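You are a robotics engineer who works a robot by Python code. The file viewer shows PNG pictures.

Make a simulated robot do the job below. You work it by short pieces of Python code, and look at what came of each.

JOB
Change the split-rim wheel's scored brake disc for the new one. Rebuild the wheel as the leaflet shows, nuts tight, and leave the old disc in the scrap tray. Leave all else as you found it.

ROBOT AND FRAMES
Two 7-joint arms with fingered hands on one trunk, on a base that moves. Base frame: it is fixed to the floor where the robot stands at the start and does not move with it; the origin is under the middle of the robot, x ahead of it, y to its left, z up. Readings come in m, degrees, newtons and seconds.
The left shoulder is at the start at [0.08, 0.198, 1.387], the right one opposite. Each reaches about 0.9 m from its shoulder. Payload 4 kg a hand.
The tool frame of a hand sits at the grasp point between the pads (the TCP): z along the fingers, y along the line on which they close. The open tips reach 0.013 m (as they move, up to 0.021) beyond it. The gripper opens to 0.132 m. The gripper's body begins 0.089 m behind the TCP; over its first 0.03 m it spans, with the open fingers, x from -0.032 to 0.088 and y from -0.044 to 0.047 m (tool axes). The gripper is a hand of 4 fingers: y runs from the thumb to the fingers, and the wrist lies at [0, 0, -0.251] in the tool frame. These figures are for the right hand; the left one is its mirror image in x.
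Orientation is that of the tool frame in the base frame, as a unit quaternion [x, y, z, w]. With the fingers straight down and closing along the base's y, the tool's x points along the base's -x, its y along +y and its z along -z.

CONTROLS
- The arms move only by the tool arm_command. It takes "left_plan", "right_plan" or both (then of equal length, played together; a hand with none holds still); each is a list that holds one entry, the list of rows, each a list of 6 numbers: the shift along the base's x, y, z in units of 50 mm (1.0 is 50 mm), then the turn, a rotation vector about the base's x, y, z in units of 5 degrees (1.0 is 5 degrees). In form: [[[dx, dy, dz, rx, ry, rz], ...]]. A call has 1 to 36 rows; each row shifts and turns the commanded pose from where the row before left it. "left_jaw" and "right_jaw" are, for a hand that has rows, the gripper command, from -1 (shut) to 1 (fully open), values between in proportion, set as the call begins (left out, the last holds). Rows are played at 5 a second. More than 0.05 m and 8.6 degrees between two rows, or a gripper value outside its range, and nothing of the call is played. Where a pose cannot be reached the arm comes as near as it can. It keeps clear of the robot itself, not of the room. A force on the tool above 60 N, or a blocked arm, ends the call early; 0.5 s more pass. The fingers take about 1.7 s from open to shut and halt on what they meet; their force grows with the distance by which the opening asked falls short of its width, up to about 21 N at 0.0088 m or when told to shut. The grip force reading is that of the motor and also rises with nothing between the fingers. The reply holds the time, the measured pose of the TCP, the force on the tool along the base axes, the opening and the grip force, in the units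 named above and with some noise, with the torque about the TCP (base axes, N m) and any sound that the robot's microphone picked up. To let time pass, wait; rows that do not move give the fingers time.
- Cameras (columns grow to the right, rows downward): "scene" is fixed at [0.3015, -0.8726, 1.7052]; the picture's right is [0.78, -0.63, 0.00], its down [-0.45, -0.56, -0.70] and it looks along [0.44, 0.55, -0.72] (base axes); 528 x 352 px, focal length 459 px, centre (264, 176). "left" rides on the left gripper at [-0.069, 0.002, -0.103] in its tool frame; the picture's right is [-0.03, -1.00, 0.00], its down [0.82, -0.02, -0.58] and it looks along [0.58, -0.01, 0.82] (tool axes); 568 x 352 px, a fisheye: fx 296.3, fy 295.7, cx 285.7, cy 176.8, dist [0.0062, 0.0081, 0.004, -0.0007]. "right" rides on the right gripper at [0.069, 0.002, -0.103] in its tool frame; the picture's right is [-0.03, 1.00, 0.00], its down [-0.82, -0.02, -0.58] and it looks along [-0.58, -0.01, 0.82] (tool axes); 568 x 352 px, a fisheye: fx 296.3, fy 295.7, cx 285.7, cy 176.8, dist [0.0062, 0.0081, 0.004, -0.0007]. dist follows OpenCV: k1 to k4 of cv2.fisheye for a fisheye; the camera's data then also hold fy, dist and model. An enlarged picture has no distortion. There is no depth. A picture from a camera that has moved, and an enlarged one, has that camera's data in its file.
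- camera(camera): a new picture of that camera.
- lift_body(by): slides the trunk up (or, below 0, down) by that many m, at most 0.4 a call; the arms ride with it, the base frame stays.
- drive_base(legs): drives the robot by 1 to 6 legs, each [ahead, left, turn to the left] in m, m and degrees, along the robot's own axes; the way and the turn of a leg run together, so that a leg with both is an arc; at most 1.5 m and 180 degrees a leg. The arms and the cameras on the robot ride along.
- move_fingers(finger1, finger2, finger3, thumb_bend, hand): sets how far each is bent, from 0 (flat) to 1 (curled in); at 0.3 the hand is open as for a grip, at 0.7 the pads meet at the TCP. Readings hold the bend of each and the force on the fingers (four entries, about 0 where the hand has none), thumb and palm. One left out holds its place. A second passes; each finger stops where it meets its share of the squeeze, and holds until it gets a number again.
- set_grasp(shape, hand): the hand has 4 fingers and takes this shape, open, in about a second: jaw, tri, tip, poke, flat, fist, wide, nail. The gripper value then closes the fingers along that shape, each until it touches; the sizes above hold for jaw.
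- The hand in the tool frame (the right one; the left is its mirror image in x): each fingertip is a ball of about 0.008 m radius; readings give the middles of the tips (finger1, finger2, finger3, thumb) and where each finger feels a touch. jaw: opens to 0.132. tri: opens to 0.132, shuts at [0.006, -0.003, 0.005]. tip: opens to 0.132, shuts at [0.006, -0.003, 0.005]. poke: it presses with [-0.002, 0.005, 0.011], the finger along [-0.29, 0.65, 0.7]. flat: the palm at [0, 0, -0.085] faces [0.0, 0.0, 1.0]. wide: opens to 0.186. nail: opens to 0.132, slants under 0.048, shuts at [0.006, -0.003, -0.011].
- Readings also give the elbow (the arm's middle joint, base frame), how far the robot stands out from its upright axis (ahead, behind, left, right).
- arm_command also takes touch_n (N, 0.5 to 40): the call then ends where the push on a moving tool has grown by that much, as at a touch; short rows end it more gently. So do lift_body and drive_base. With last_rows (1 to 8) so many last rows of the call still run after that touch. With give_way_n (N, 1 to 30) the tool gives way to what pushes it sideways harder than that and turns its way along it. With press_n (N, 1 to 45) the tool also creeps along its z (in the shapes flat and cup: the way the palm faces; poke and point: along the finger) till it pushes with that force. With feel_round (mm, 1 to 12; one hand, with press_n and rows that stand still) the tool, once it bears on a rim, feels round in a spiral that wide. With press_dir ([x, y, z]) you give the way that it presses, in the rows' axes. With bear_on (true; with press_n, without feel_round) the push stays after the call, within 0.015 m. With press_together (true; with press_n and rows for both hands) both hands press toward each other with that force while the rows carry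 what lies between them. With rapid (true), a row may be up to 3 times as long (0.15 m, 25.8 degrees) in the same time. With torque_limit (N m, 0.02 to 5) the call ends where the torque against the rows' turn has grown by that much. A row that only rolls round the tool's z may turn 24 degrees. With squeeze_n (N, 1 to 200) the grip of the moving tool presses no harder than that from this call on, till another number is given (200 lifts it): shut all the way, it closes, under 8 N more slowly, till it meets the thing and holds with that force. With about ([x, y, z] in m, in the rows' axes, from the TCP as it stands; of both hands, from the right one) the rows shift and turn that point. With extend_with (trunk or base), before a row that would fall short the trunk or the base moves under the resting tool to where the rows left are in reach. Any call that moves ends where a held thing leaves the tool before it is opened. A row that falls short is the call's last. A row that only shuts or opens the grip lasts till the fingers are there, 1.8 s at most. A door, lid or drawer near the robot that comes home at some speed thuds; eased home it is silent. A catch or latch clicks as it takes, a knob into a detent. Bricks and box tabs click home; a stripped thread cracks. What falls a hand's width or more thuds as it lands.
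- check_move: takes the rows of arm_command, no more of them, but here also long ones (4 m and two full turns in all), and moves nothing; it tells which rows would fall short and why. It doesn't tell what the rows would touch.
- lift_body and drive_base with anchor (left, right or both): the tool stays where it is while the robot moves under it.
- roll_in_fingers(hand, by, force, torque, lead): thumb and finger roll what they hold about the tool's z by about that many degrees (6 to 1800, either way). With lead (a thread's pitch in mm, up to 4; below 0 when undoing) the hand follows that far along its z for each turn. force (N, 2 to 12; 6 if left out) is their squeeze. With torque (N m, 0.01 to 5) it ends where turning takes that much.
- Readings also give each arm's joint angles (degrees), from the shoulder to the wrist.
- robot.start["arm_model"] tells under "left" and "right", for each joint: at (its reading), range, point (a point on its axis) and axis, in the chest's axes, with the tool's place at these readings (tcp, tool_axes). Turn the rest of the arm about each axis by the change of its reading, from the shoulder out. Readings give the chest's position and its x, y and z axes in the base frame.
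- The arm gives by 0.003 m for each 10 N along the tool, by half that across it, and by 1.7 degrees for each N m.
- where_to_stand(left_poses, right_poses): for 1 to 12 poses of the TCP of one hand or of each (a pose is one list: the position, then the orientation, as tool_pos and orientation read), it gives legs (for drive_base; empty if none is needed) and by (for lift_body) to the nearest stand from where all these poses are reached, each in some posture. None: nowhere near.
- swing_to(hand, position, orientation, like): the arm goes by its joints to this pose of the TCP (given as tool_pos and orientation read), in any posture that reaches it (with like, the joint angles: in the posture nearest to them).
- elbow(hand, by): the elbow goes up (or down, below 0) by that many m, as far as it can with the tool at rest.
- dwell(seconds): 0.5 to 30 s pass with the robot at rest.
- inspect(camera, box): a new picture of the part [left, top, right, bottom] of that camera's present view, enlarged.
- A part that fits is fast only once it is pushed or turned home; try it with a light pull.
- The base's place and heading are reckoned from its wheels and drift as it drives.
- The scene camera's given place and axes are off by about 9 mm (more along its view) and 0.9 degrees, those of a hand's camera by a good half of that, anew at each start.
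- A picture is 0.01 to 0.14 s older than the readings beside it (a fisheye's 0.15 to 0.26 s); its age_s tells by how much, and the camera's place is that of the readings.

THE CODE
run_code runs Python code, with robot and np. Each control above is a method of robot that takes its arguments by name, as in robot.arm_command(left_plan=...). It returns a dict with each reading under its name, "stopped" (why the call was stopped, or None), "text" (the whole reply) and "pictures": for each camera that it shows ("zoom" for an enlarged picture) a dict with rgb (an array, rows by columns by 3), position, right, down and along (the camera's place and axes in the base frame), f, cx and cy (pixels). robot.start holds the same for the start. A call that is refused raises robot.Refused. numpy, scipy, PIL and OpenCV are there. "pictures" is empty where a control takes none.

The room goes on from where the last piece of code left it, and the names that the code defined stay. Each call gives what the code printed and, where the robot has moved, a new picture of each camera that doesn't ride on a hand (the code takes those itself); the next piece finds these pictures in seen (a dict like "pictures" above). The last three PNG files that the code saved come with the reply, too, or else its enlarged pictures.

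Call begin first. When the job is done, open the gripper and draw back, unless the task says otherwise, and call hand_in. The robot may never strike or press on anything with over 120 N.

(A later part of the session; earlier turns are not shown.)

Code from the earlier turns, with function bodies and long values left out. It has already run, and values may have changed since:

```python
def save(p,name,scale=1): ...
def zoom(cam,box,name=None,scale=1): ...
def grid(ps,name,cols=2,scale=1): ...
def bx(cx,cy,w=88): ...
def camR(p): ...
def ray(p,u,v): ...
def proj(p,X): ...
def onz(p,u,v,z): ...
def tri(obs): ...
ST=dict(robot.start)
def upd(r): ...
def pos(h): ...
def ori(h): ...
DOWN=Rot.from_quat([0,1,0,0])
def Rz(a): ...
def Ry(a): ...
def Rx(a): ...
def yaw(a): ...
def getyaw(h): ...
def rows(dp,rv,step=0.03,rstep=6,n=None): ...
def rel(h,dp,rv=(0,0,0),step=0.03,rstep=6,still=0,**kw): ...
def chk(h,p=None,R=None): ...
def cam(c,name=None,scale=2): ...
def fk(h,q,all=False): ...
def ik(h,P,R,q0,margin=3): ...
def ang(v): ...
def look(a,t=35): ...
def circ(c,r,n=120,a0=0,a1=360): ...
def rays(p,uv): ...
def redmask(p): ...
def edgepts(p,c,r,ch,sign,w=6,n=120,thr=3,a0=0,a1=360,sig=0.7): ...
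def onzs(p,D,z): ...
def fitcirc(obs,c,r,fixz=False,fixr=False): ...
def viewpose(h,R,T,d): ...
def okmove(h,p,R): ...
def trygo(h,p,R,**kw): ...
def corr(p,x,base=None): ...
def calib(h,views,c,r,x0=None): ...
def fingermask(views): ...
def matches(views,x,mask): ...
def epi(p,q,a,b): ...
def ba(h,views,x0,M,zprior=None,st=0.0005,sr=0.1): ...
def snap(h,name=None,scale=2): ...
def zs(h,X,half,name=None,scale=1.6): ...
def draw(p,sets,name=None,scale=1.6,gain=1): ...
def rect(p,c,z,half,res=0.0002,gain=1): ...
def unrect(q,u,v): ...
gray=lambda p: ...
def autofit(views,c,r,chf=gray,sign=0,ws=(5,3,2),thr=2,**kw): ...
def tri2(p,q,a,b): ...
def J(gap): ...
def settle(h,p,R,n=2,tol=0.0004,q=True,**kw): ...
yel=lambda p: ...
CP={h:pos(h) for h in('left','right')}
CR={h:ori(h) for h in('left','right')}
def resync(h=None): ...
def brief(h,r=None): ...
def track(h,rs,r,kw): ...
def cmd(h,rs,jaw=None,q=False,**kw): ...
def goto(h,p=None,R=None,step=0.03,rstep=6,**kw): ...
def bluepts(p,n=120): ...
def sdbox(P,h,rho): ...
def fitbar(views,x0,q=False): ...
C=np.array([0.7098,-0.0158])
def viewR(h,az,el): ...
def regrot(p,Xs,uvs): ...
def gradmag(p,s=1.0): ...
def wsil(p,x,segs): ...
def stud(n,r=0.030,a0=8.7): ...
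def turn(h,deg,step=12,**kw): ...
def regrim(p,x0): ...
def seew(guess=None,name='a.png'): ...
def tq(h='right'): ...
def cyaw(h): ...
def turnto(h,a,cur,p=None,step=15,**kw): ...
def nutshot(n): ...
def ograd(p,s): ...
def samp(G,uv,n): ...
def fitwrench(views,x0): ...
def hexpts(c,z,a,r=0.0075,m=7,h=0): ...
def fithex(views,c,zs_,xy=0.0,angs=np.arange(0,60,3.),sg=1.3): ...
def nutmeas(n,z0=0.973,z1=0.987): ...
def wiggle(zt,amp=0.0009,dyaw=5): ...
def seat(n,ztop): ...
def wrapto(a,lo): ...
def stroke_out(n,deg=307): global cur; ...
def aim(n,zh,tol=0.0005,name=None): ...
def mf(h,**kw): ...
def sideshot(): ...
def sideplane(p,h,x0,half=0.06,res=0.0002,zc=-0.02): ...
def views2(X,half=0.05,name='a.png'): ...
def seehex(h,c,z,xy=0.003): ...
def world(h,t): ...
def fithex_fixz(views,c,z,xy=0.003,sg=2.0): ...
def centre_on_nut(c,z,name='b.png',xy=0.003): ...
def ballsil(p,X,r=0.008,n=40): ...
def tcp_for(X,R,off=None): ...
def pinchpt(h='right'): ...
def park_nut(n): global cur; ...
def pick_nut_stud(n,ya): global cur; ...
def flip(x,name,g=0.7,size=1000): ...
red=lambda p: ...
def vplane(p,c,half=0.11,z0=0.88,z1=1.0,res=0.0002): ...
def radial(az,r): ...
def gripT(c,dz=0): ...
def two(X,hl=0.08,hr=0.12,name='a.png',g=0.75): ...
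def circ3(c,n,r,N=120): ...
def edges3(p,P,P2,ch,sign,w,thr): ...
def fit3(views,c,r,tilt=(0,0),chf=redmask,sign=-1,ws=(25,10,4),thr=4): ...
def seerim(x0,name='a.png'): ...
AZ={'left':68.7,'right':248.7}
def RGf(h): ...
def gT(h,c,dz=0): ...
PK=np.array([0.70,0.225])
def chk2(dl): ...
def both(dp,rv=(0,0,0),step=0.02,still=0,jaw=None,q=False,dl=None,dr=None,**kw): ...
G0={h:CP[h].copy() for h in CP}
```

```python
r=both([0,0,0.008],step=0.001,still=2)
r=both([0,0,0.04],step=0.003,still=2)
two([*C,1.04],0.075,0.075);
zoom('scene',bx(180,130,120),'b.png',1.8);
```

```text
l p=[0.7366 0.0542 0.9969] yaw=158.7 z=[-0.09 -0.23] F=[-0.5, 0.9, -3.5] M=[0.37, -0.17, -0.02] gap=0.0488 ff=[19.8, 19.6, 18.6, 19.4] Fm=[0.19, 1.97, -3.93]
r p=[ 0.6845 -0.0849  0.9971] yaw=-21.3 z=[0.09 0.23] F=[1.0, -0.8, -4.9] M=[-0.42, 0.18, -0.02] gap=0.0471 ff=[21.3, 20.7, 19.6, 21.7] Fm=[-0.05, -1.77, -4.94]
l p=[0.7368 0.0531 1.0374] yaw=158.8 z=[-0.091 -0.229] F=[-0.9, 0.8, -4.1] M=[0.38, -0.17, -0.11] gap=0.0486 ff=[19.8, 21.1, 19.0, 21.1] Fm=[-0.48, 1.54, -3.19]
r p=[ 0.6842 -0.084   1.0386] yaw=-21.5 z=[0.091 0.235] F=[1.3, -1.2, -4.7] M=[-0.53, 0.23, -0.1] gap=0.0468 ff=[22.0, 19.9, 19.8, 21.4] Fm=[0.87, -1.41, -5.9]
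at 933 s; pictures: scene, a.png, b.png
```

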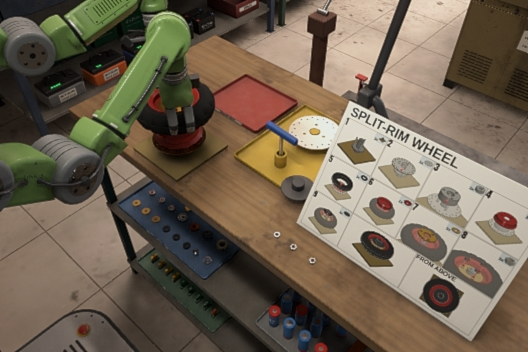

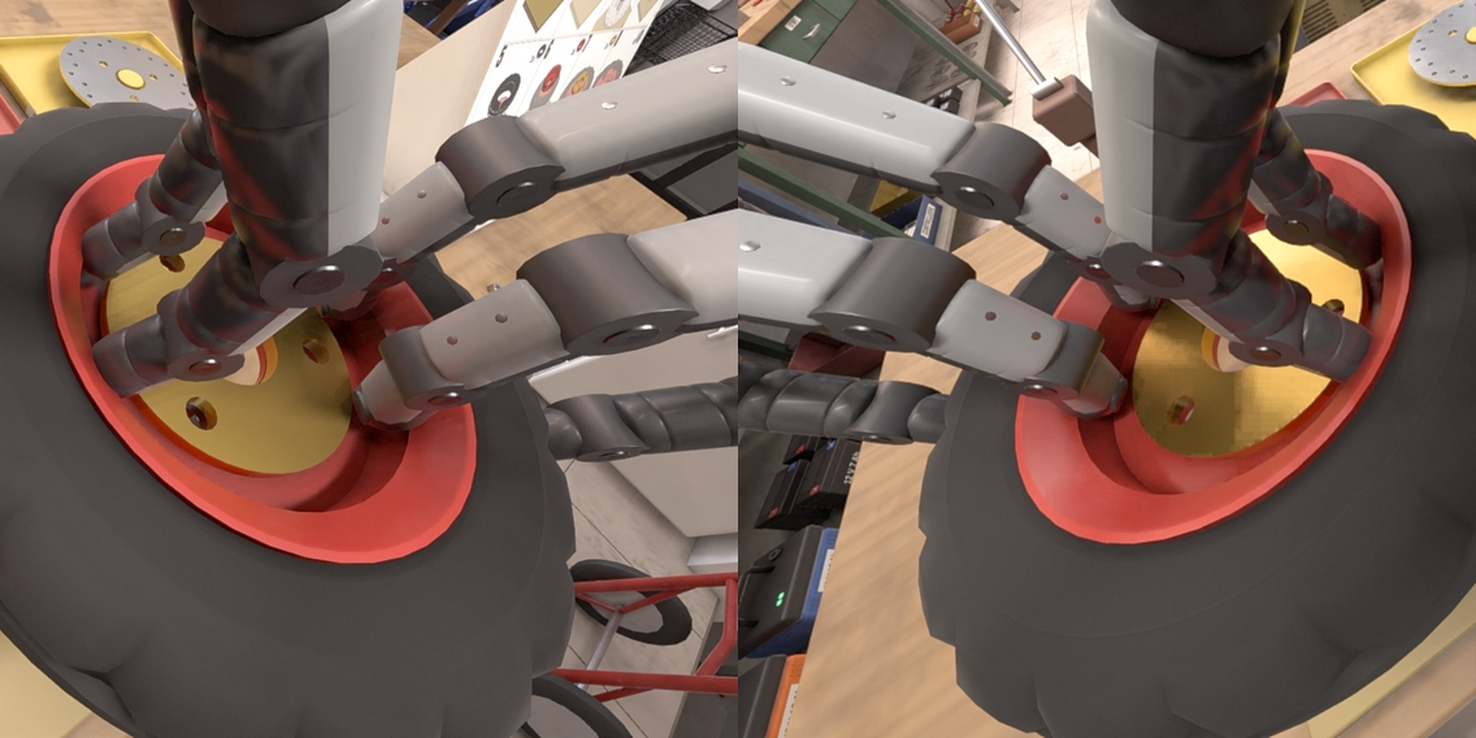

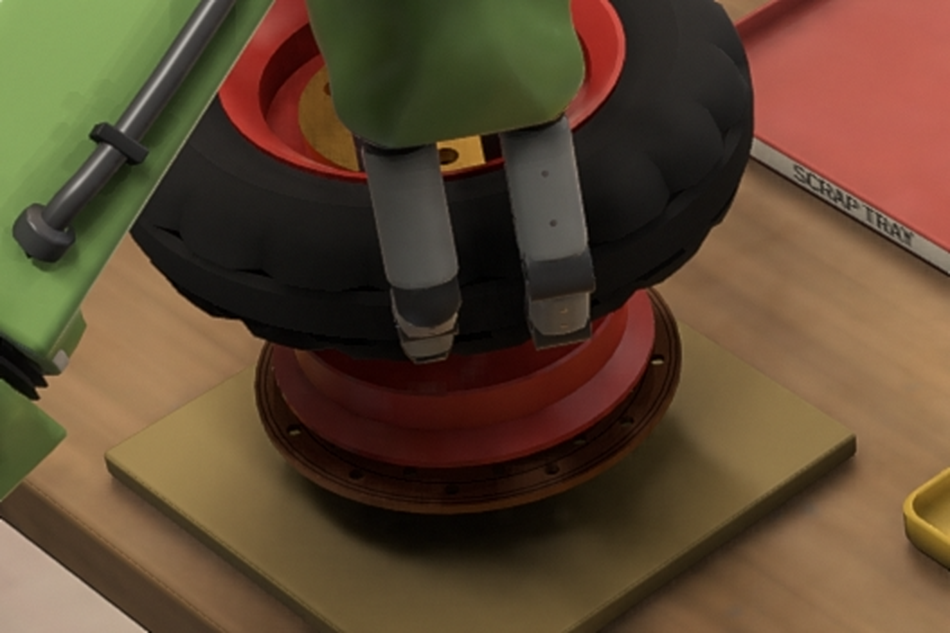

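```python
d=np.r_[PK-C,0]
for i in range(3):
    r=both(d/3,step=0.008,still=1)
    assert not r['stopped']
dz=(G0['left'][2]-0.058+0.012)-CP['left'][2]
r=both([0,0,dz],step=0.008,still=2)
zoom('scene',[60,30,240,170],'b.png',1.8);
```

```text
l p=[0.7335 0.1352 1.0368] yaw=158.7 z=[-0.09 -0.23] F=[-0.2, 2.9, -3.9] M=[0.37, -0.14, -0.04] gap=0.0486 ff=[19.8, 20.8, 19.7, 21.2]
r p=[ 0.6797 -0.0029  1.0385] yaw=-21.2 z=[0.095 0.238] F=[-0.5, -2.0, -6.0] M=[-0.57, 0.24, -0.02] gap=0.0468 ff=[21.1, 20.2, 20.0, 21.1]
l p=[0.7302 0.2145 1.0391] yaw=158.5 z=[-0.093 -0.233] F=[-1.6, 2.5, -3.9] M=[0.35, -0.23, -0.13] gap=0.0487 ff=[18.7, 21.5, 19.8, 21.0]
r p=[0.6767 0.0765 1.0395] yaw=-21.6 z=[0.096 0.24 ] F=[1.4, -3.7, -5.3] M=[-0.48, 0.23, -0.09] gap=0.047 ff=[21.6, 19.7, 20.1, 20.2]
l p=[0.7261 0.2939 1.0372] yaw=158.6 z=[-0.095 -0.236] F=[-0.8, 2.4, -2.7] M=[0.25, -0.13, -0.08] gap=0.0486 ff=[18.9, 21.0, 19.5, 20.5]
r p=[0.6738 0.1563 1.0399] yaw=-21.5 z=[0.096 0.238] F=[1.1, -1.7, -6.3] M=[-0.54, 0.25, -0.03] gap=0.0468 ff=[20.8, 20.4, 20.5, 20.3]
l p=[0.726  0.2927 0.9268] yaw=158.9 z=[-0.095 -0.238] F=[1.1, 2.7, -2.6] M=[0.28, -0.1, 0.05] gap=0.0486 ff=[18.2, 19.1, 19.9, 20.0] Fm=[0.14, 1.74, -2.92]
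r p=[0.674  0.156  0.9285] yaw=-21.3 z=[0.096 0.24 ] F=[-1.2, -1.9, -6.5] M=[-0.52, 0.2, 0.04] gap=0.0468 ff=[19.2, 20.4, 19.9, 20.9] Fm=[-0.07, -1.66, -6.04]
at 946 s; pictures: scene, b.png
```

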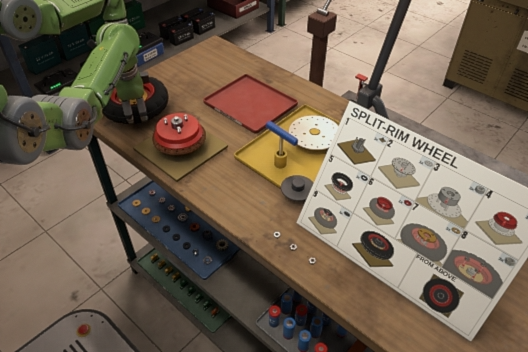

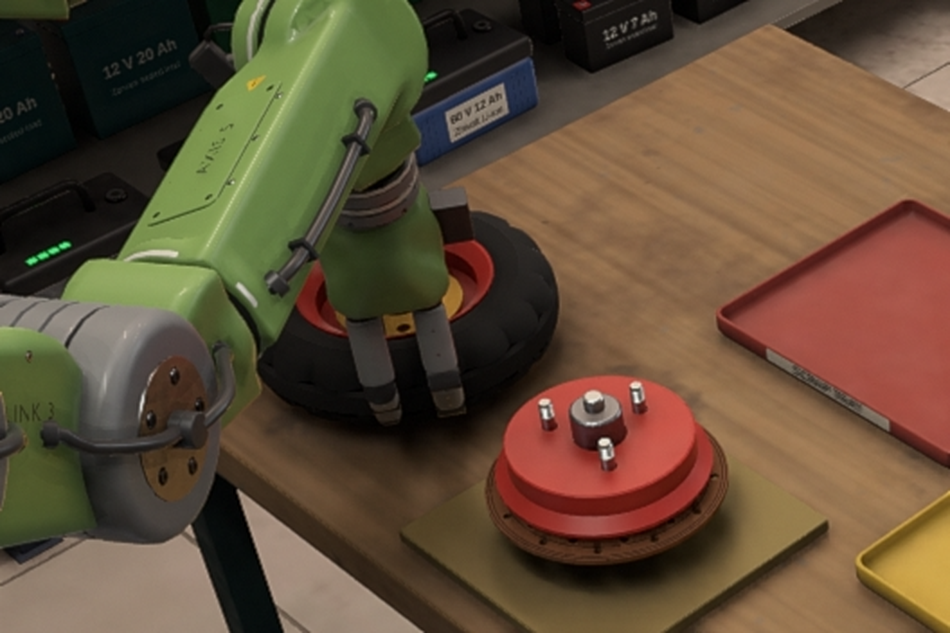

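```python
r=both([0,0,-0.008],step=0.002,still=2,q=True)
for i in range(10):
    fl,fr=ST['left_mean force'][2],ST['right_mean force'][2]; print(round(fl,1),round(fr,1),pos('left')[2],pos('right')[2])
    if fl>-1.2 and fr>-1.2: break
    r=both([0,0,0],dl=[0,0,-0.001 if fl<-1.2 else 0],dr=[0,0,-0.001 if fr<-1.2 else 0],step=0.001,still=3,q=True)
G1={h:CP[h].copy() for h in CP}; print({h:G1[h]-G0[h] for h in CP})
two([*PK,0.925],0.075,0.075,name='b.png')
r=both([0,0,0],still=6,jaw=J(0.054))
two([*PK,0.925],0.075,0.075);
```

```text
-0.6 -5.7 0.9194 0.9197
-0.2 -4.1 0.9194 0.9191
-0.8 -1.4 0.9195 0.9189
-1.1 2.4 0.9195 0.9187
{'left': array([-0.0098,  0.2408, -0.054 ]), 'right': array([-0.0098,  0.2408, -0.057 ])}
l p=[0.7254 0.2925 0.9196] yaw=158.6 z=[-0.092 -0.243] F=[0.4, 1.4, 1.8] M=[0.03, 0.03, -0.01] gap=0.054 ff=[0.3, 0.2, 1.2, 1.1] Fm=[0.45, 1.22, 2.0]
r p=[0.673  0.156  0.9189] yaw=-21.6 z=[0.096 0.24 ] F=[0.4, 0.6, 0.7] M=[-0.04, 0.03, 0.05] gap=0.0535 ff=[0.4, 0.1, 0.0, 0.0] Fm=[0.52, 0.62, -0.26]
at 954 s; pictures: scene, b.png, a.png
```

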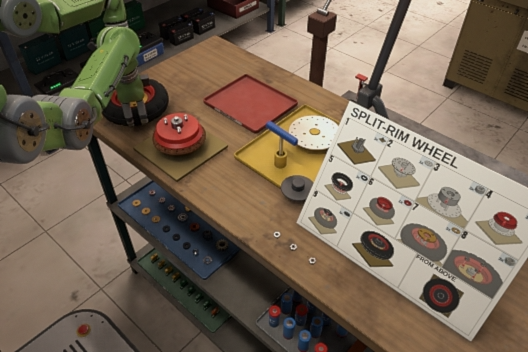

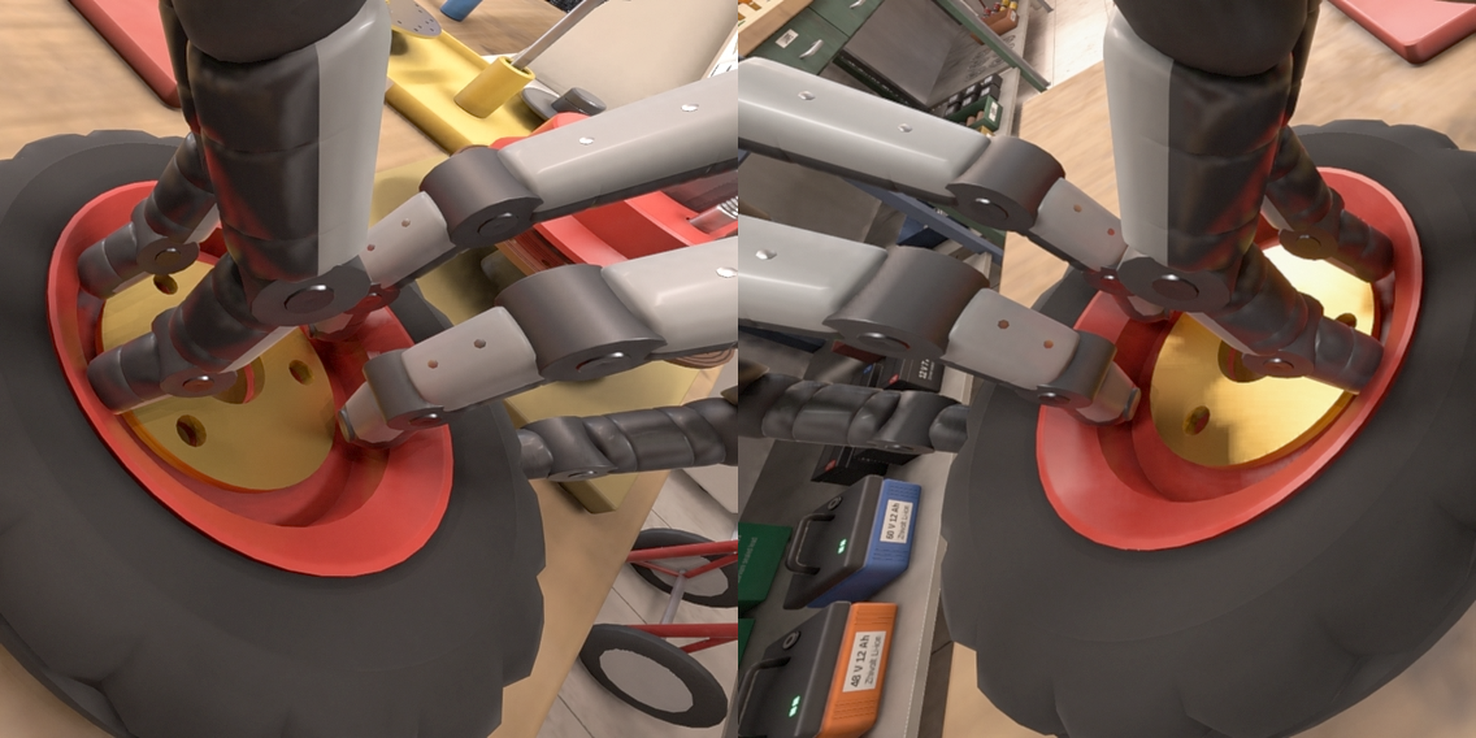

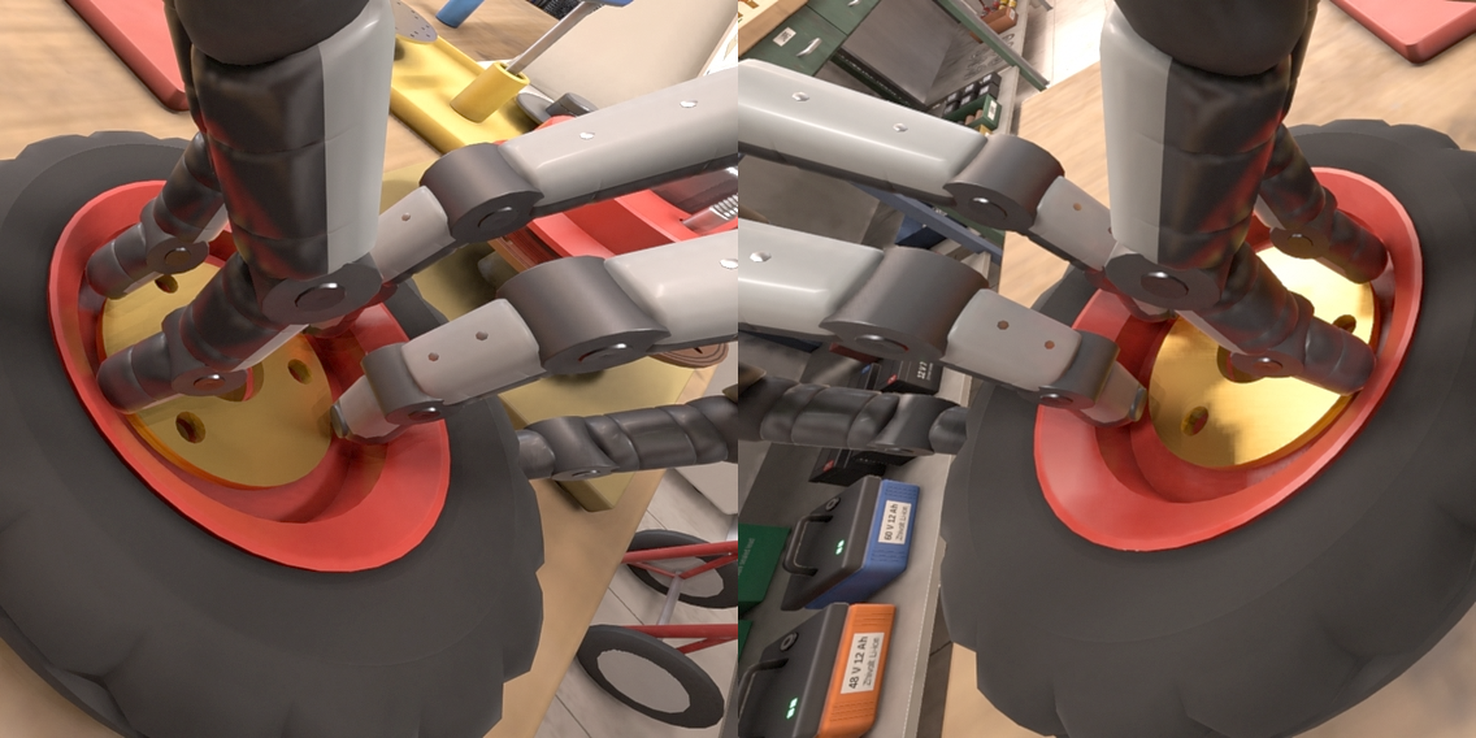

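```python
r=both([0,0,0.004],step=0.001,still=2,jaw=J(0.0575))
r=both([0,0,0],still=3,jaw=J(0.066),q=True)
r=both([0,0,0.06],step=0.008,still=1)
resync()
rel('right',[0,0,0.05],q=True)
trygo('right',[0.66,-0.2,1.06],yaw(8.6),q=True,jaw=1)
rel('left',[0,0,0.04],q=True,jaw=1)
p=viewpose('left',look(20,25),[*PK,0.92],0.26)
trygo('left',p,look(20,25),q=True,still=3)
K1=zs('left',[*PK,0.92],0.07,'a.png')
```

```text
l p=[0.7258 0.293  0.9221] yaw=158.6 z=[-0.095 -0.244] F=[-0.5, 0.9, 0.8] M=[0.01, -0.01, -0.02] gap=0.0563 ff=[0.1, 0.2, 0.1, 0.3] Fm=[0.16, 0.18, -0.27]
r p=[0.6723 0.1568 0.92  ] yaw=-21.6 z=[0.096 0.24 ] F=[-0.1, 0.0, 0.7] M=[-0.02, 0.0, -0.02] gap=0.0567 ff=[0.0, 0.0, 0.0, 0.1] Fm=[-0.26, 0.24, 0.09]
l p=[0.7254 0.2942 0.9818] yaw=158.5 z=[-0.093 -0.245] F=[-0.3, -0.1, 0.2] M=[0.01, -0.01, 0.0] gap=0.0644 ff=[0.0, 0.1, 0.1, 0.0]
r p=[0.6721 0.1558 0.98  ] yaw=-21.6 z=[0.096 0.24 ] F=[-0.5, -0.9, 0.0] M=[0.01, 0.02, -0.01] gap=0.0657 ff=[0.1, 0.0, 0.0, 0.1]
at 971 s; pictures: scene, a.png
```

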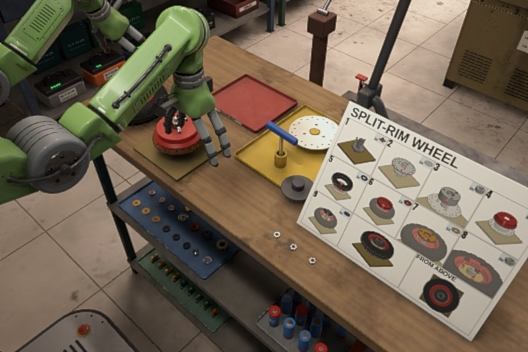

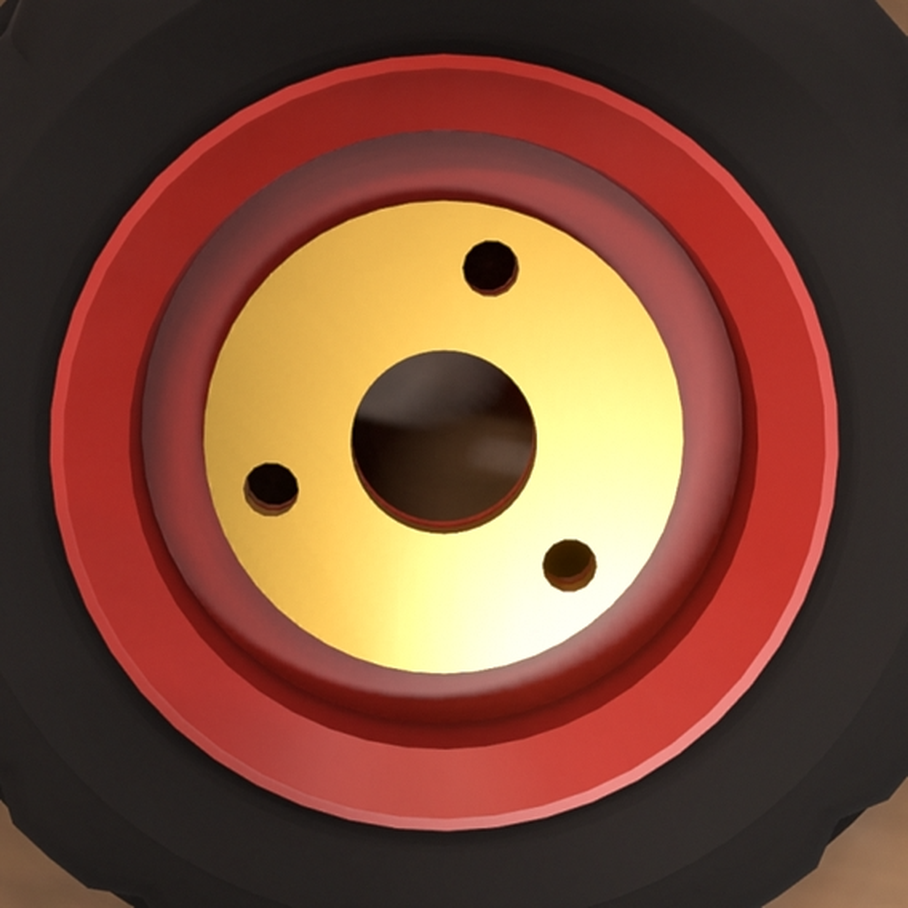

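```python
def left_watch(az=-28,el=30,T=None,d=0.31):
    Rl=viewR('left',az,el); p=viewpose('left',Rl,[*C,0.965] if T is None else T,d)
    return trygo('left',p,Rl,still=3,q=True)
trygo('left',[0.60,0.16,1.08],Rz(60)*look(20,15),q=True)
left_watch()
trygo('right',[0.70,-0.06,1.05],yaw(98.7),q=True,still=3)
a,b=two([*C,0.955],0.085,0.085)
print('boss',autofit([a,b],[*C,0.9615],0.052,red,0,ws=(12,6,4),thr=1.5))
save(vplane(a,C,res=0.00016),'b.png')
```

```text
boss (array([ 0.7103, -0.0143,  0.9603]), np.float64(0.053076794638359584), 0.5260662202802788)
at 982 s; pictures: scene, a.png, b.png
```

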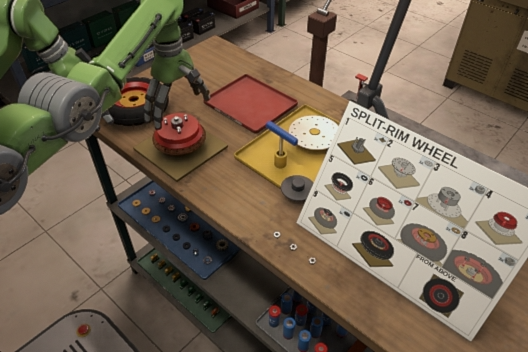

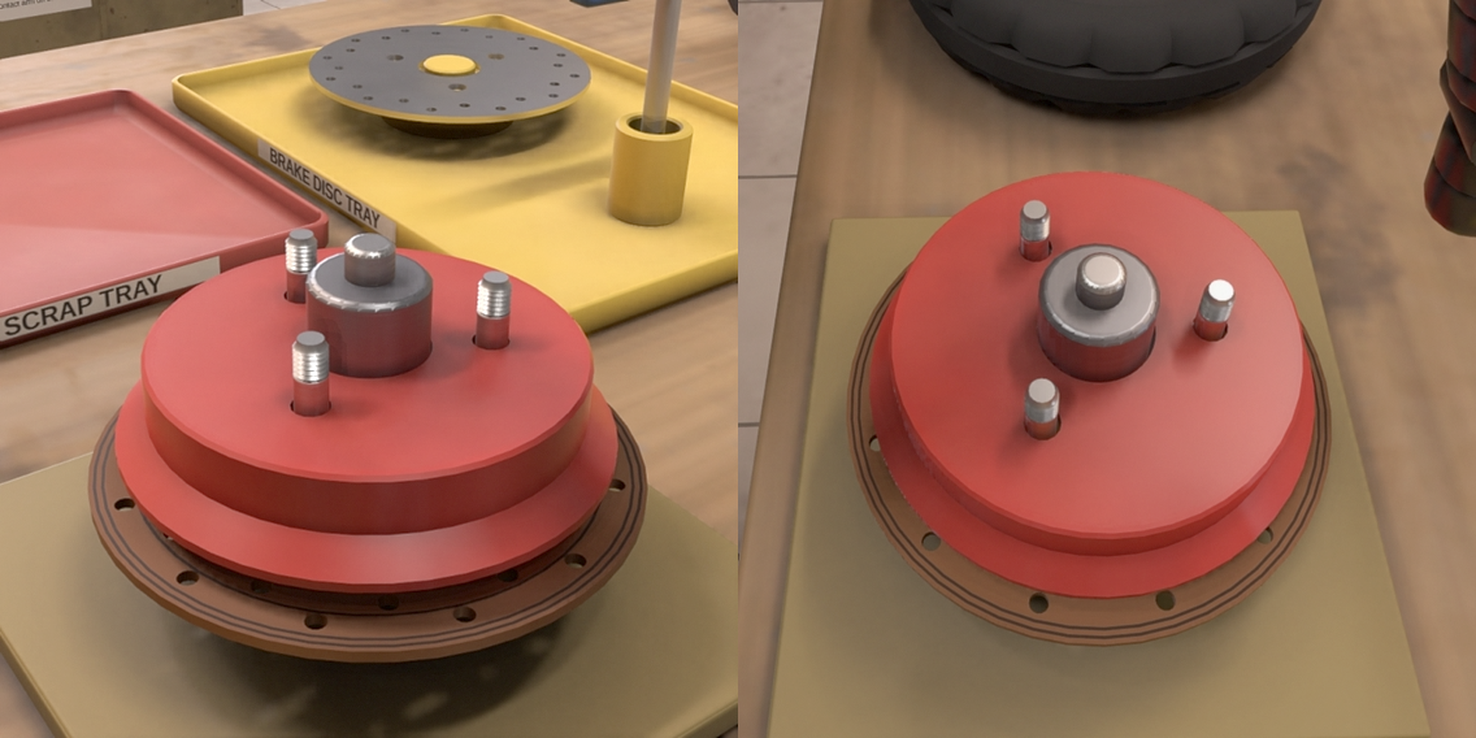

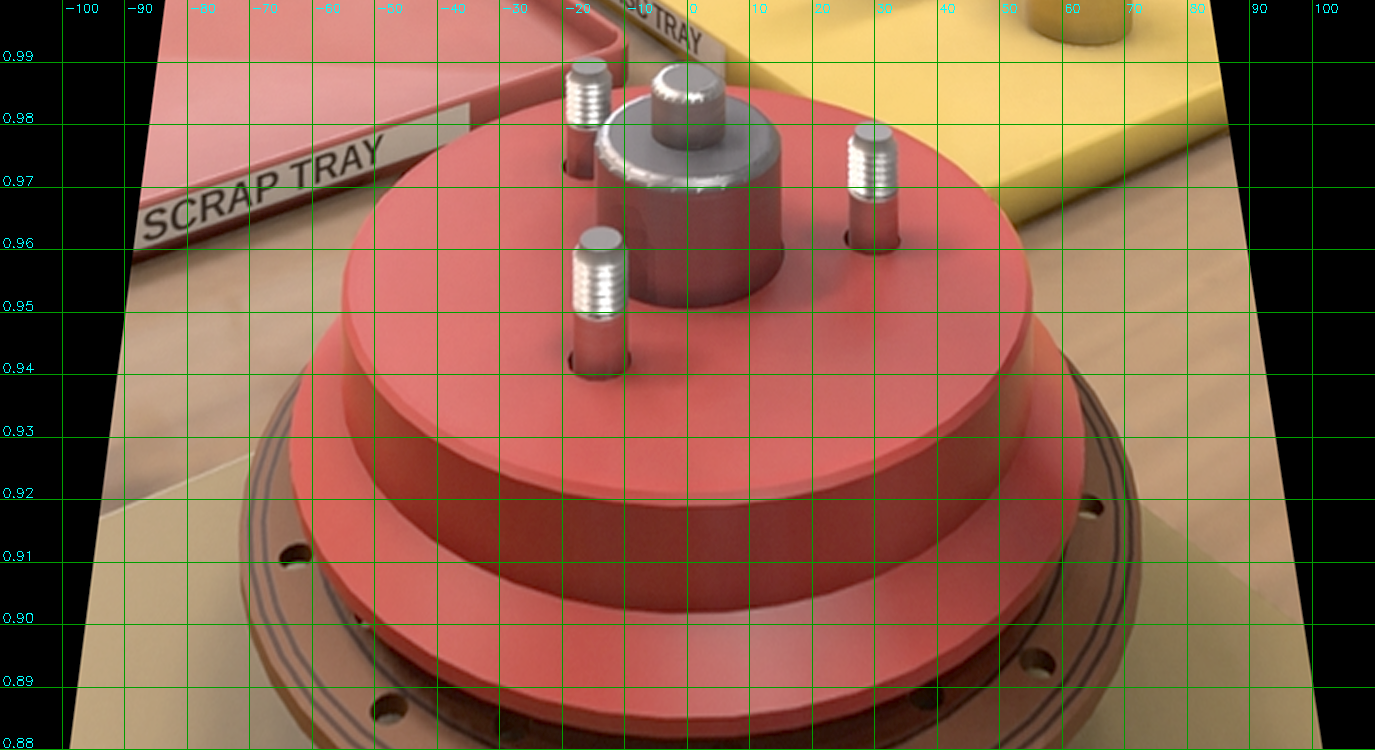

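```python
goto('right',[*C,1.0],yaw(98.7),q=True,jaw=J(0.122),still=1)
r=goto('right',[*C,0.9595],yaw(98.7),step=0.003,touch_n=2.5,still=2)
r=cmd('right',[[0]*6]*6,jaw=-1,squeeze_n=14); print(ST['right_fingertips'])
GR=(CP['right'].copy(),CR['right'])
two([*C,0.955],0.085,0.085,name='b.png')
for i in range(4):
    r=rel('right',[0,0,0.006],step=0.0015,still=2)
    if r['stopped'] or abs(ST['right_mean force'][2])>9: break
two([*C,0.975],0.085,0.085);
```

```text
r p=[ 0.7096 -0.015   0.9579] yaw=98.8 z=[-0.001 -0.002] F=[1.1, 1.0, -0.2] M=[-0.03, 0.0, 0.0] gap=0.1214 ff=[0.0, 0.1, 0.0, 0.0] Fm=[-0.11, 0.43, -0.13]
r p=[ 0.7096 -0.015   0.9581] yaw=98.8 z=[0. 0.] F=[-0.6, -0.1, 1.6] M=[0.01, -0.04, 0.0] gap=0.0971 ff=[13.1, 13.0, 12.2, 12.3] Fm=[-0.6, -0.02, 0.37]
[[0.0174, 0.0552, 0.005], [-0.018, 0.0548, 0.0062], [-0.0176, -0.0572, 0.0046], [0.019, -0.0576, 0.0065]]
r p=[ 0.7093 -0.0159  0.9631] yaw=98.8 z=[-0.001 -0.002] F=[-1.3, -0.2, -1.1] M=[0.0, -0.03, 0.0] gap=0.097 ff=[13.4, 13.3, 12.6, 12.3] Fm=[-1.42, 0.0, -1.29]
r p=[ 0.7078 -0.0147  0.97  ] yaw=98.8 z=[-0.001 -0.002] F=[-1.8, 0.3, -1.9] M=[-0.04, 0.01, -0.03] gap=0.097 ff=[13.7, 13.5, 12.6, 12.2] Fm=[-2.01, 0.56, -2.18]
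r p=[ 0.7092 -0.015   0.9761] yaw=98.8 z=[-0.001 -0.002] F=[-2.2, -0.4, -1.5] M=[0.01, -0.02, -0.02] gap=0.0966 ff=[13.5, 14.0, 13.3, 12.1] Fm=[-2.34, 0.3, -1.93]
r p=[ 0.7092 -0.0136  0.9833] yaw=98.8 z=[-0.001 -0.002] F=[0.1, -0.1, -1.9] M=[-0.01, 0.0, 0.0] gap=0.0965 ff=[13.2, 12.8, 13.6, 12.4] Fm=[-0.14, -0.14, -1.35]
at 994 s; pictures: scene, b.png, a.png
```

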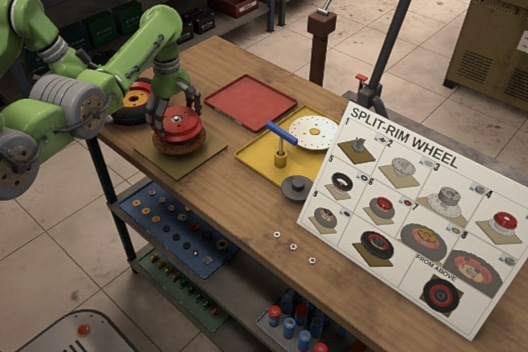

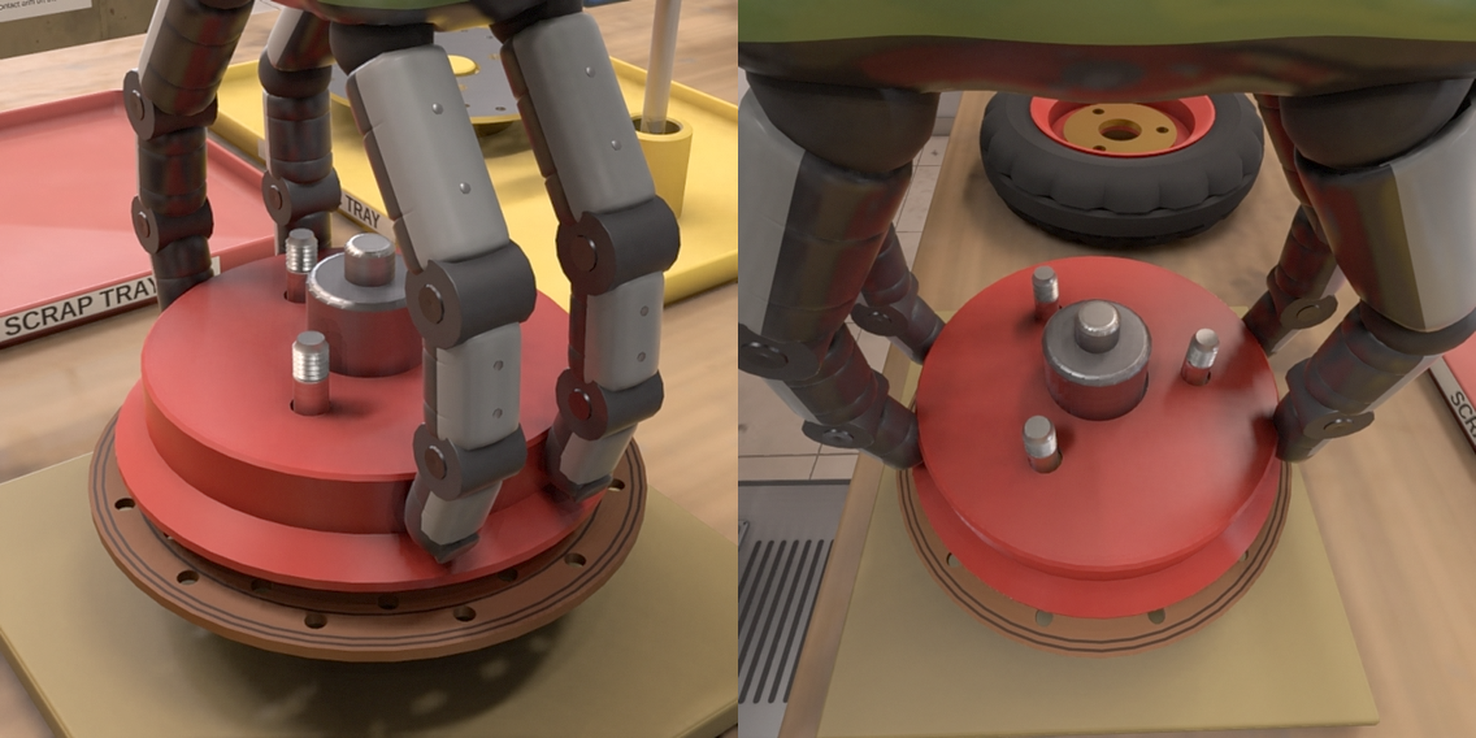

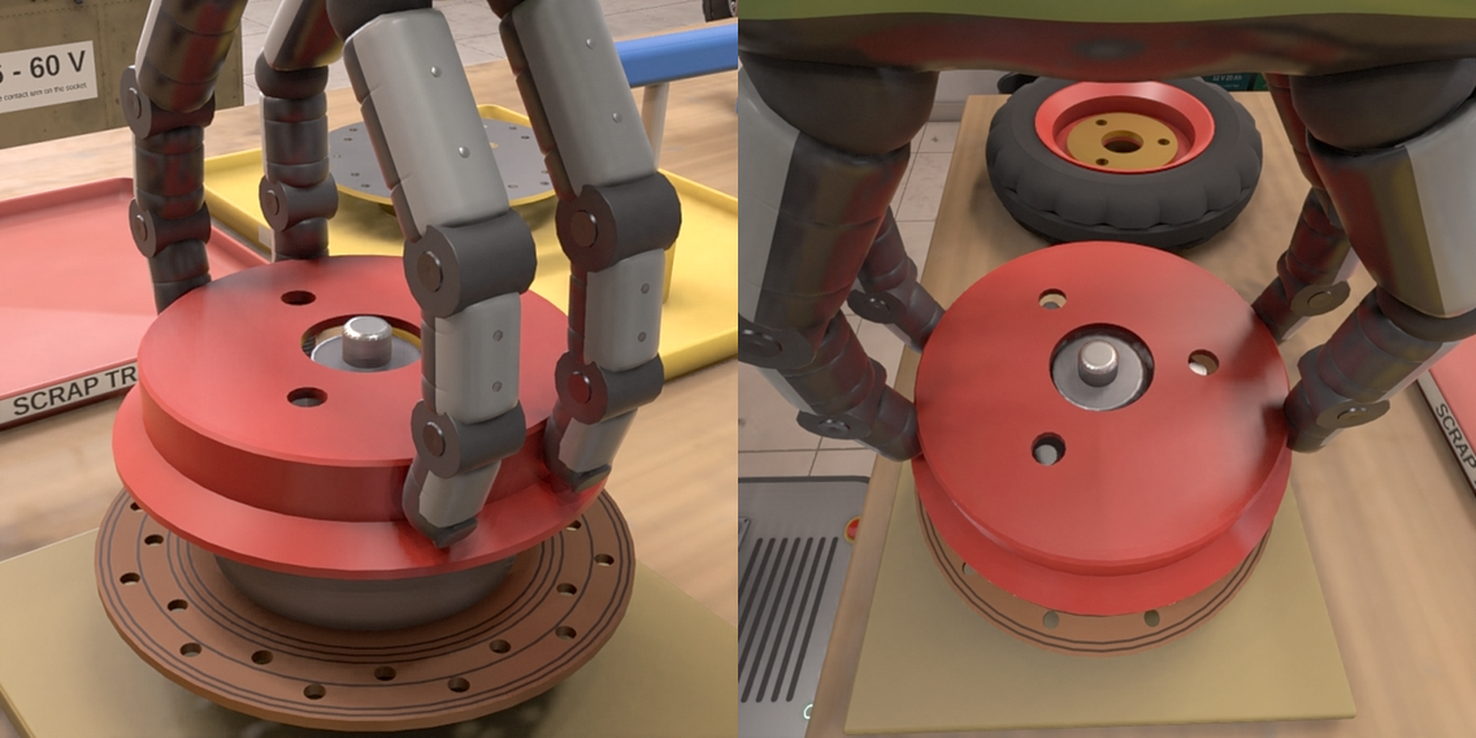

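```python
def release(h,gap,wait=6):
    r=cmd(h,[[0]*6]*wait,jaw=J(gap) if ST[h+'_shape']!='wide' else gap/0.093-1,q=True)
    if max(ST[h+'_finger forces'])>0.6: cmd(h,[[0]*6]*6,q=True)
    assert max(ST[h+'_finger forces'])<0.6,ST[h+'_finger forces']
PR=np.array([0.715,-0.205]); PS=np.array([0.728,-0.325])
rel('right',[0,0,1.025-CP['right'][2]],step=0.008,q=True)
goto('right',[*PR,1.025],step=0.02,q=True)
goto('right',[*PR,0.912],step=0.015,q=True,still=1)
r=rel('right',[0,0,-0.018],step=0.0015,touch_n=2.5)
GRP=(CP['right'].copy(),CR['right'])
release('right',0.118)
rel('right',[0,0,0.04],step=0.01,q=True)
k1=zs('right',[*PR,0.90],0.08,'b.png',1.2)
goto('right',[*PR,1.05],q=True,jaw=1)
goto('right',[0.70,-0.06,1.05],yaw(98.7),q=True,still=3)
a,b=two([*C,0.955],0.085,0.085)
print('spacer',autofit([a,b],[*C,0.958],0.04,gray,0,ws=(20,8,4),thr=1.5))
save(vplane(a,C,res=0.00016),'c.png')
```

```text
r p=[ 0.715  -0.2066  0.9027] yaw=98.8 z=[-0.002  0.001] F=[0.8, 0.3, -0.7] M=[0.03, 0.04, 0.02] gap=0.0963 ff=[13.2, 12.9, 13.4, 13.2] | stopped in row 9 (right hand): the force on the tool changed by as much as was asked
spacer (array([ 0.7109, -0.0169,  0.9579]), np.float64(0.039747293463153414), 0.17333067442243388)
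at 1009 s; pictures: scene, b.png, a.png, c.png
```

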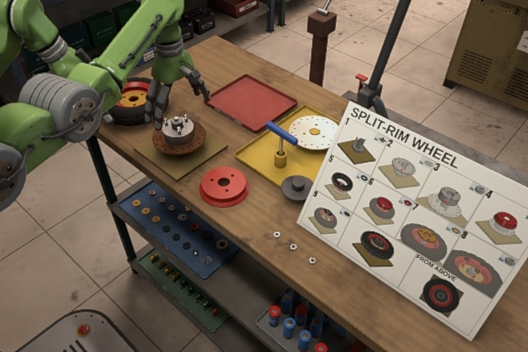

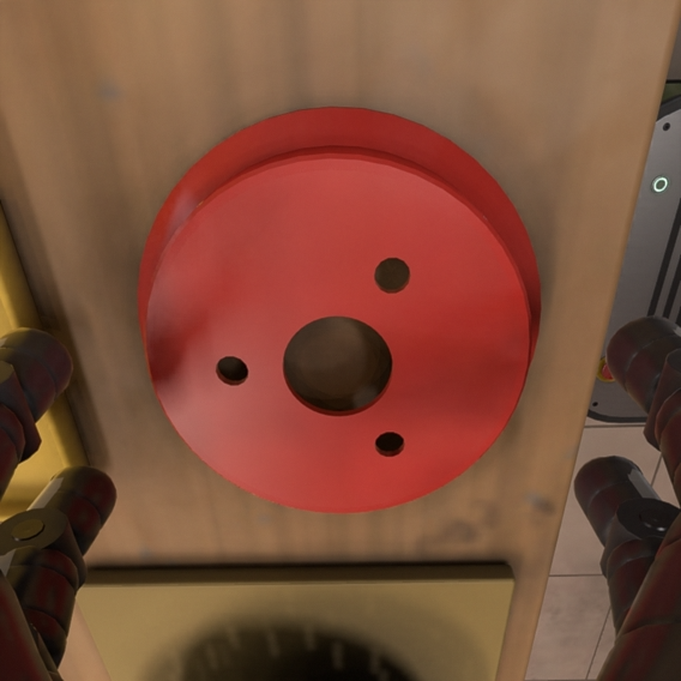

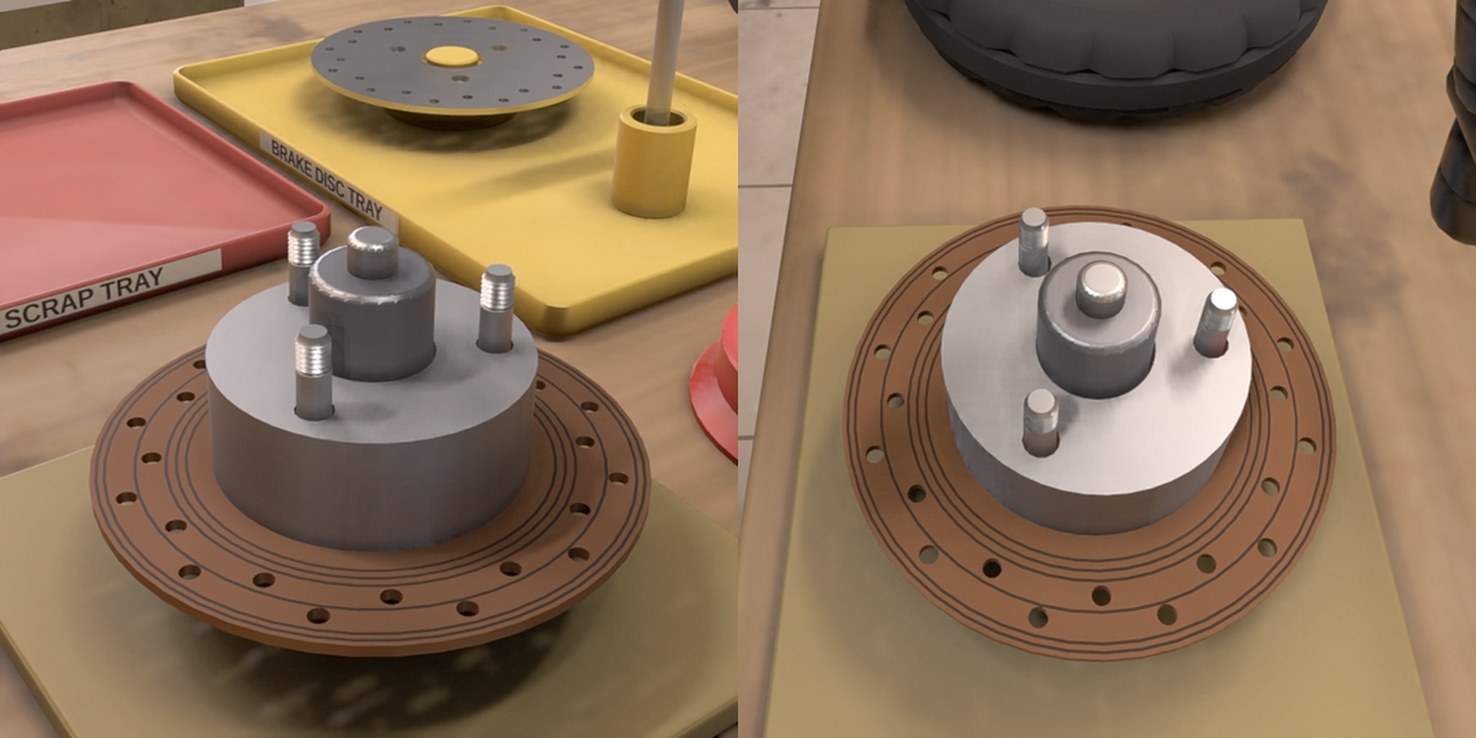

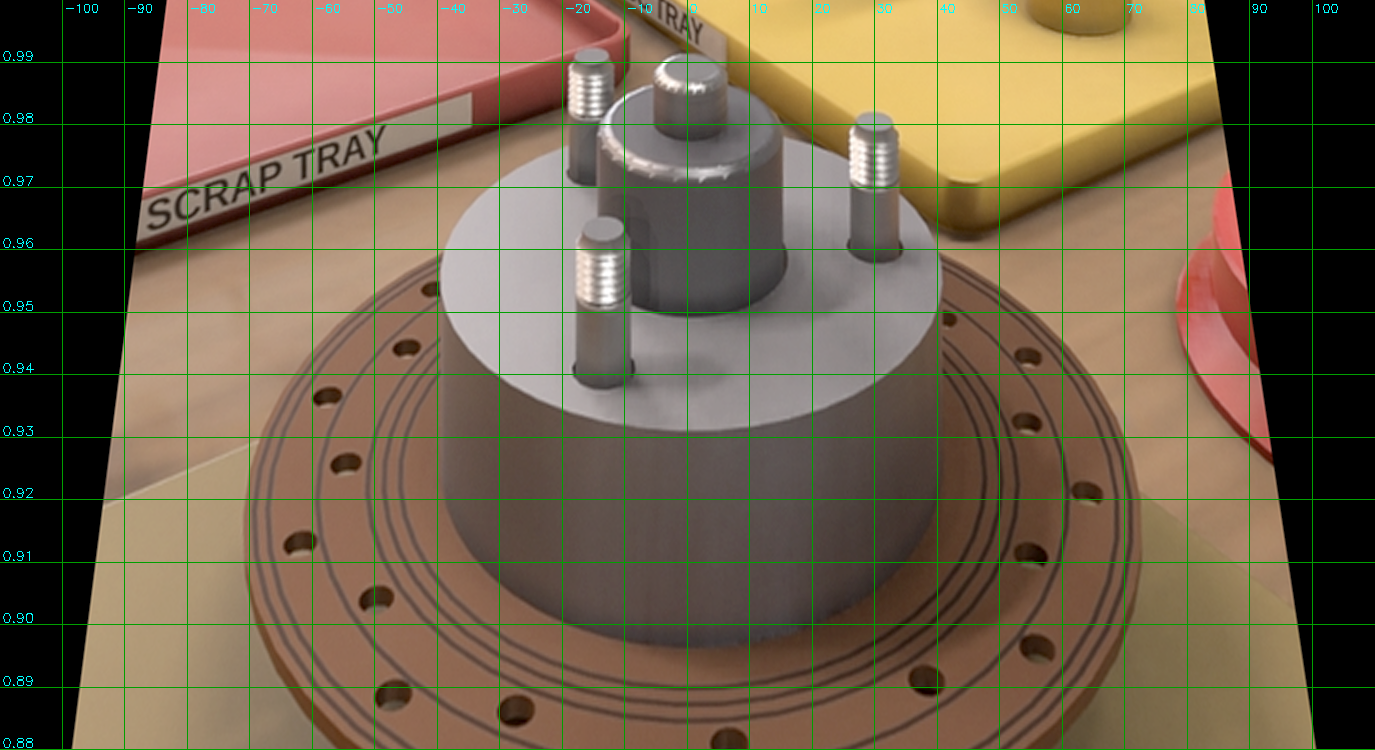

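```python
goto('right',[*C,1.0],yaw(98.7),q=True,jaw=J(0.095),still=2)
r=goto('right',[*C,0.953],yaw(98.7),step=0.003,touch_n=2.5,still=2)
r=cmd('right',[[0]*6]*6,jaw=-1,squeeze_n=14); print(ST['right_fingertips'])
GS=(CP['right'].copy(),CR['right'])
for i in range(9):
    r=rel('right',[0,0,0.006],step=0.0015,still=2)
    F=np.array(ST['right_mean force'])
    if r['stopped'] or abs(F[2])>10: break
    if np.linalg.norm(F[:2])>1.5: rel('right',[*(F[:2]*0.00025),0],q=True)
two([*C,0.985],0.085,0.085);
```

```text
r p=[ 0.7112 -0.0157  0.9531] yaw=98.7 z=[-0.     0.003] F=[-0.4, -0.8, -0.5] M=[0.01, 0.03, 0.0] gap=0.0941 ff=[0.0, 0.0, 0.0, 0.0] Fm=[0.28, 0.09, -0.14]
r p=[ 0.7111 -0.0156  0.9528] yaw=98.8 z=[-0.     0.003] F=[0.0, -0.4, 0.7] M=[-0.01, 0.05, 0.02] gap=0.0653 ff=[12.8, 11.5, 12.3, 11.2] Fm=[-0.19, -0.07, -0.1]
[[0.0183, 0.0412, 0.0053], [-0.0186, 0.0405, 0.0055], [-0.0183, -0.0403, 0.0047], [0.0193, -0.041, 0.0051]]
r p=[ 0.7104 -0.0159  0.9592] yaw=98.7 z=[-0.     0.003] F=[-0.4, 1.4, -3.3] M=[0.01, 0.02, 0.03] gap=0.0653 ff=[12.7, 11.7, 12.4, 11.5] Fm=[0.03, 0.74, -3.1]
r p=[ 0.7097 -0.0159  0.9637] yaw=98.7 z=[-0.     0.003] F=[-0.8, 0.1, -3.2] M=[0.0, 0.01, 0.02] gap=0.0652 ff=[13.0, 12.4, 12.4, 11.4] Fm=[-1.49, 0.6, -3.31]
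r p=[ 0.7095 -0.015   0.9701] yaw=98.7 z=[0.003 0.003] F=[0.3, -0.1, -4.0] M=[0.03, -0.01, 0.03] gap=0.0654 ff=[13.0, 12.3, 12.6, 12.1] Fm=[-1.22, 0.12, -3.49]
r p=[ 0.7099 -0.0142  0.976 ] yaw=98.8 z=[-0.     0.003] F=[-1.0, 0.3, -3.4] M=[-0.02, 0.02, 0.01] gap=0.0654 ff=[13.2, 12.7, 12.9, 12.1] Fm=[-0.57, 0.1, -2.98]
r p=[ 0.7094 -0.0167  0.9815] yaw=98.7 z=[-0.     0.003] F=[-2.2, 1.3, -2.9] M=[0.01, 0.03, 0.0] gap=0.0653 ff=[13.7, 13.2, 13.3, 11.8] Fm=[-1.8, 0.32, -3.08]
r p=[ 0.7098 -0.0158  0.9876] yaw=98.7 z=[-0.     0.003] F=[-0.5, -1.4, -3.3] M=[-0.03, 0.01, -0.02] gap=0.0653 ff=[13.7, 13.1, 13.4, 11.9] Fm=[-0.58, 0.04, -3.21]
r p=[ 0.7092 -0.0156  0.9944] yaw=98.7 z=[-0.     0.003] F=[0.9, 0.7, -3.9] M=[0.0, -0.01, 0.01] gap=0.0654 ff=[13.3, 13.0, 14.0, 13.1] Fm=[0.4, 0.09, -3.25]
r p=[ 0.7089 -0.0163  1.0005] yaw=98.7 z=[-0.     0.003] F=[0.2, -0.2, -2.7] M=[-0.01, 0.0, 0.03] gap=0.0654 ff=[13.6, 13.0, 13.9, 12.8] Fm=[-0.41, 0.23, -3.58]
r p=[ 0.7077 -0.0149  1.0071] yaw=98.7 z=[-0.     0.003] F=[0.4, -0.6, -2.4] M=[0.0, 0.0, -0.02] gap=0.0654 ff=[13.5, 12.9, 13.9, 12.9] Fm=[0.07, 0.18, -3.36]
at 1033 s; pictures: scene, a.png
```

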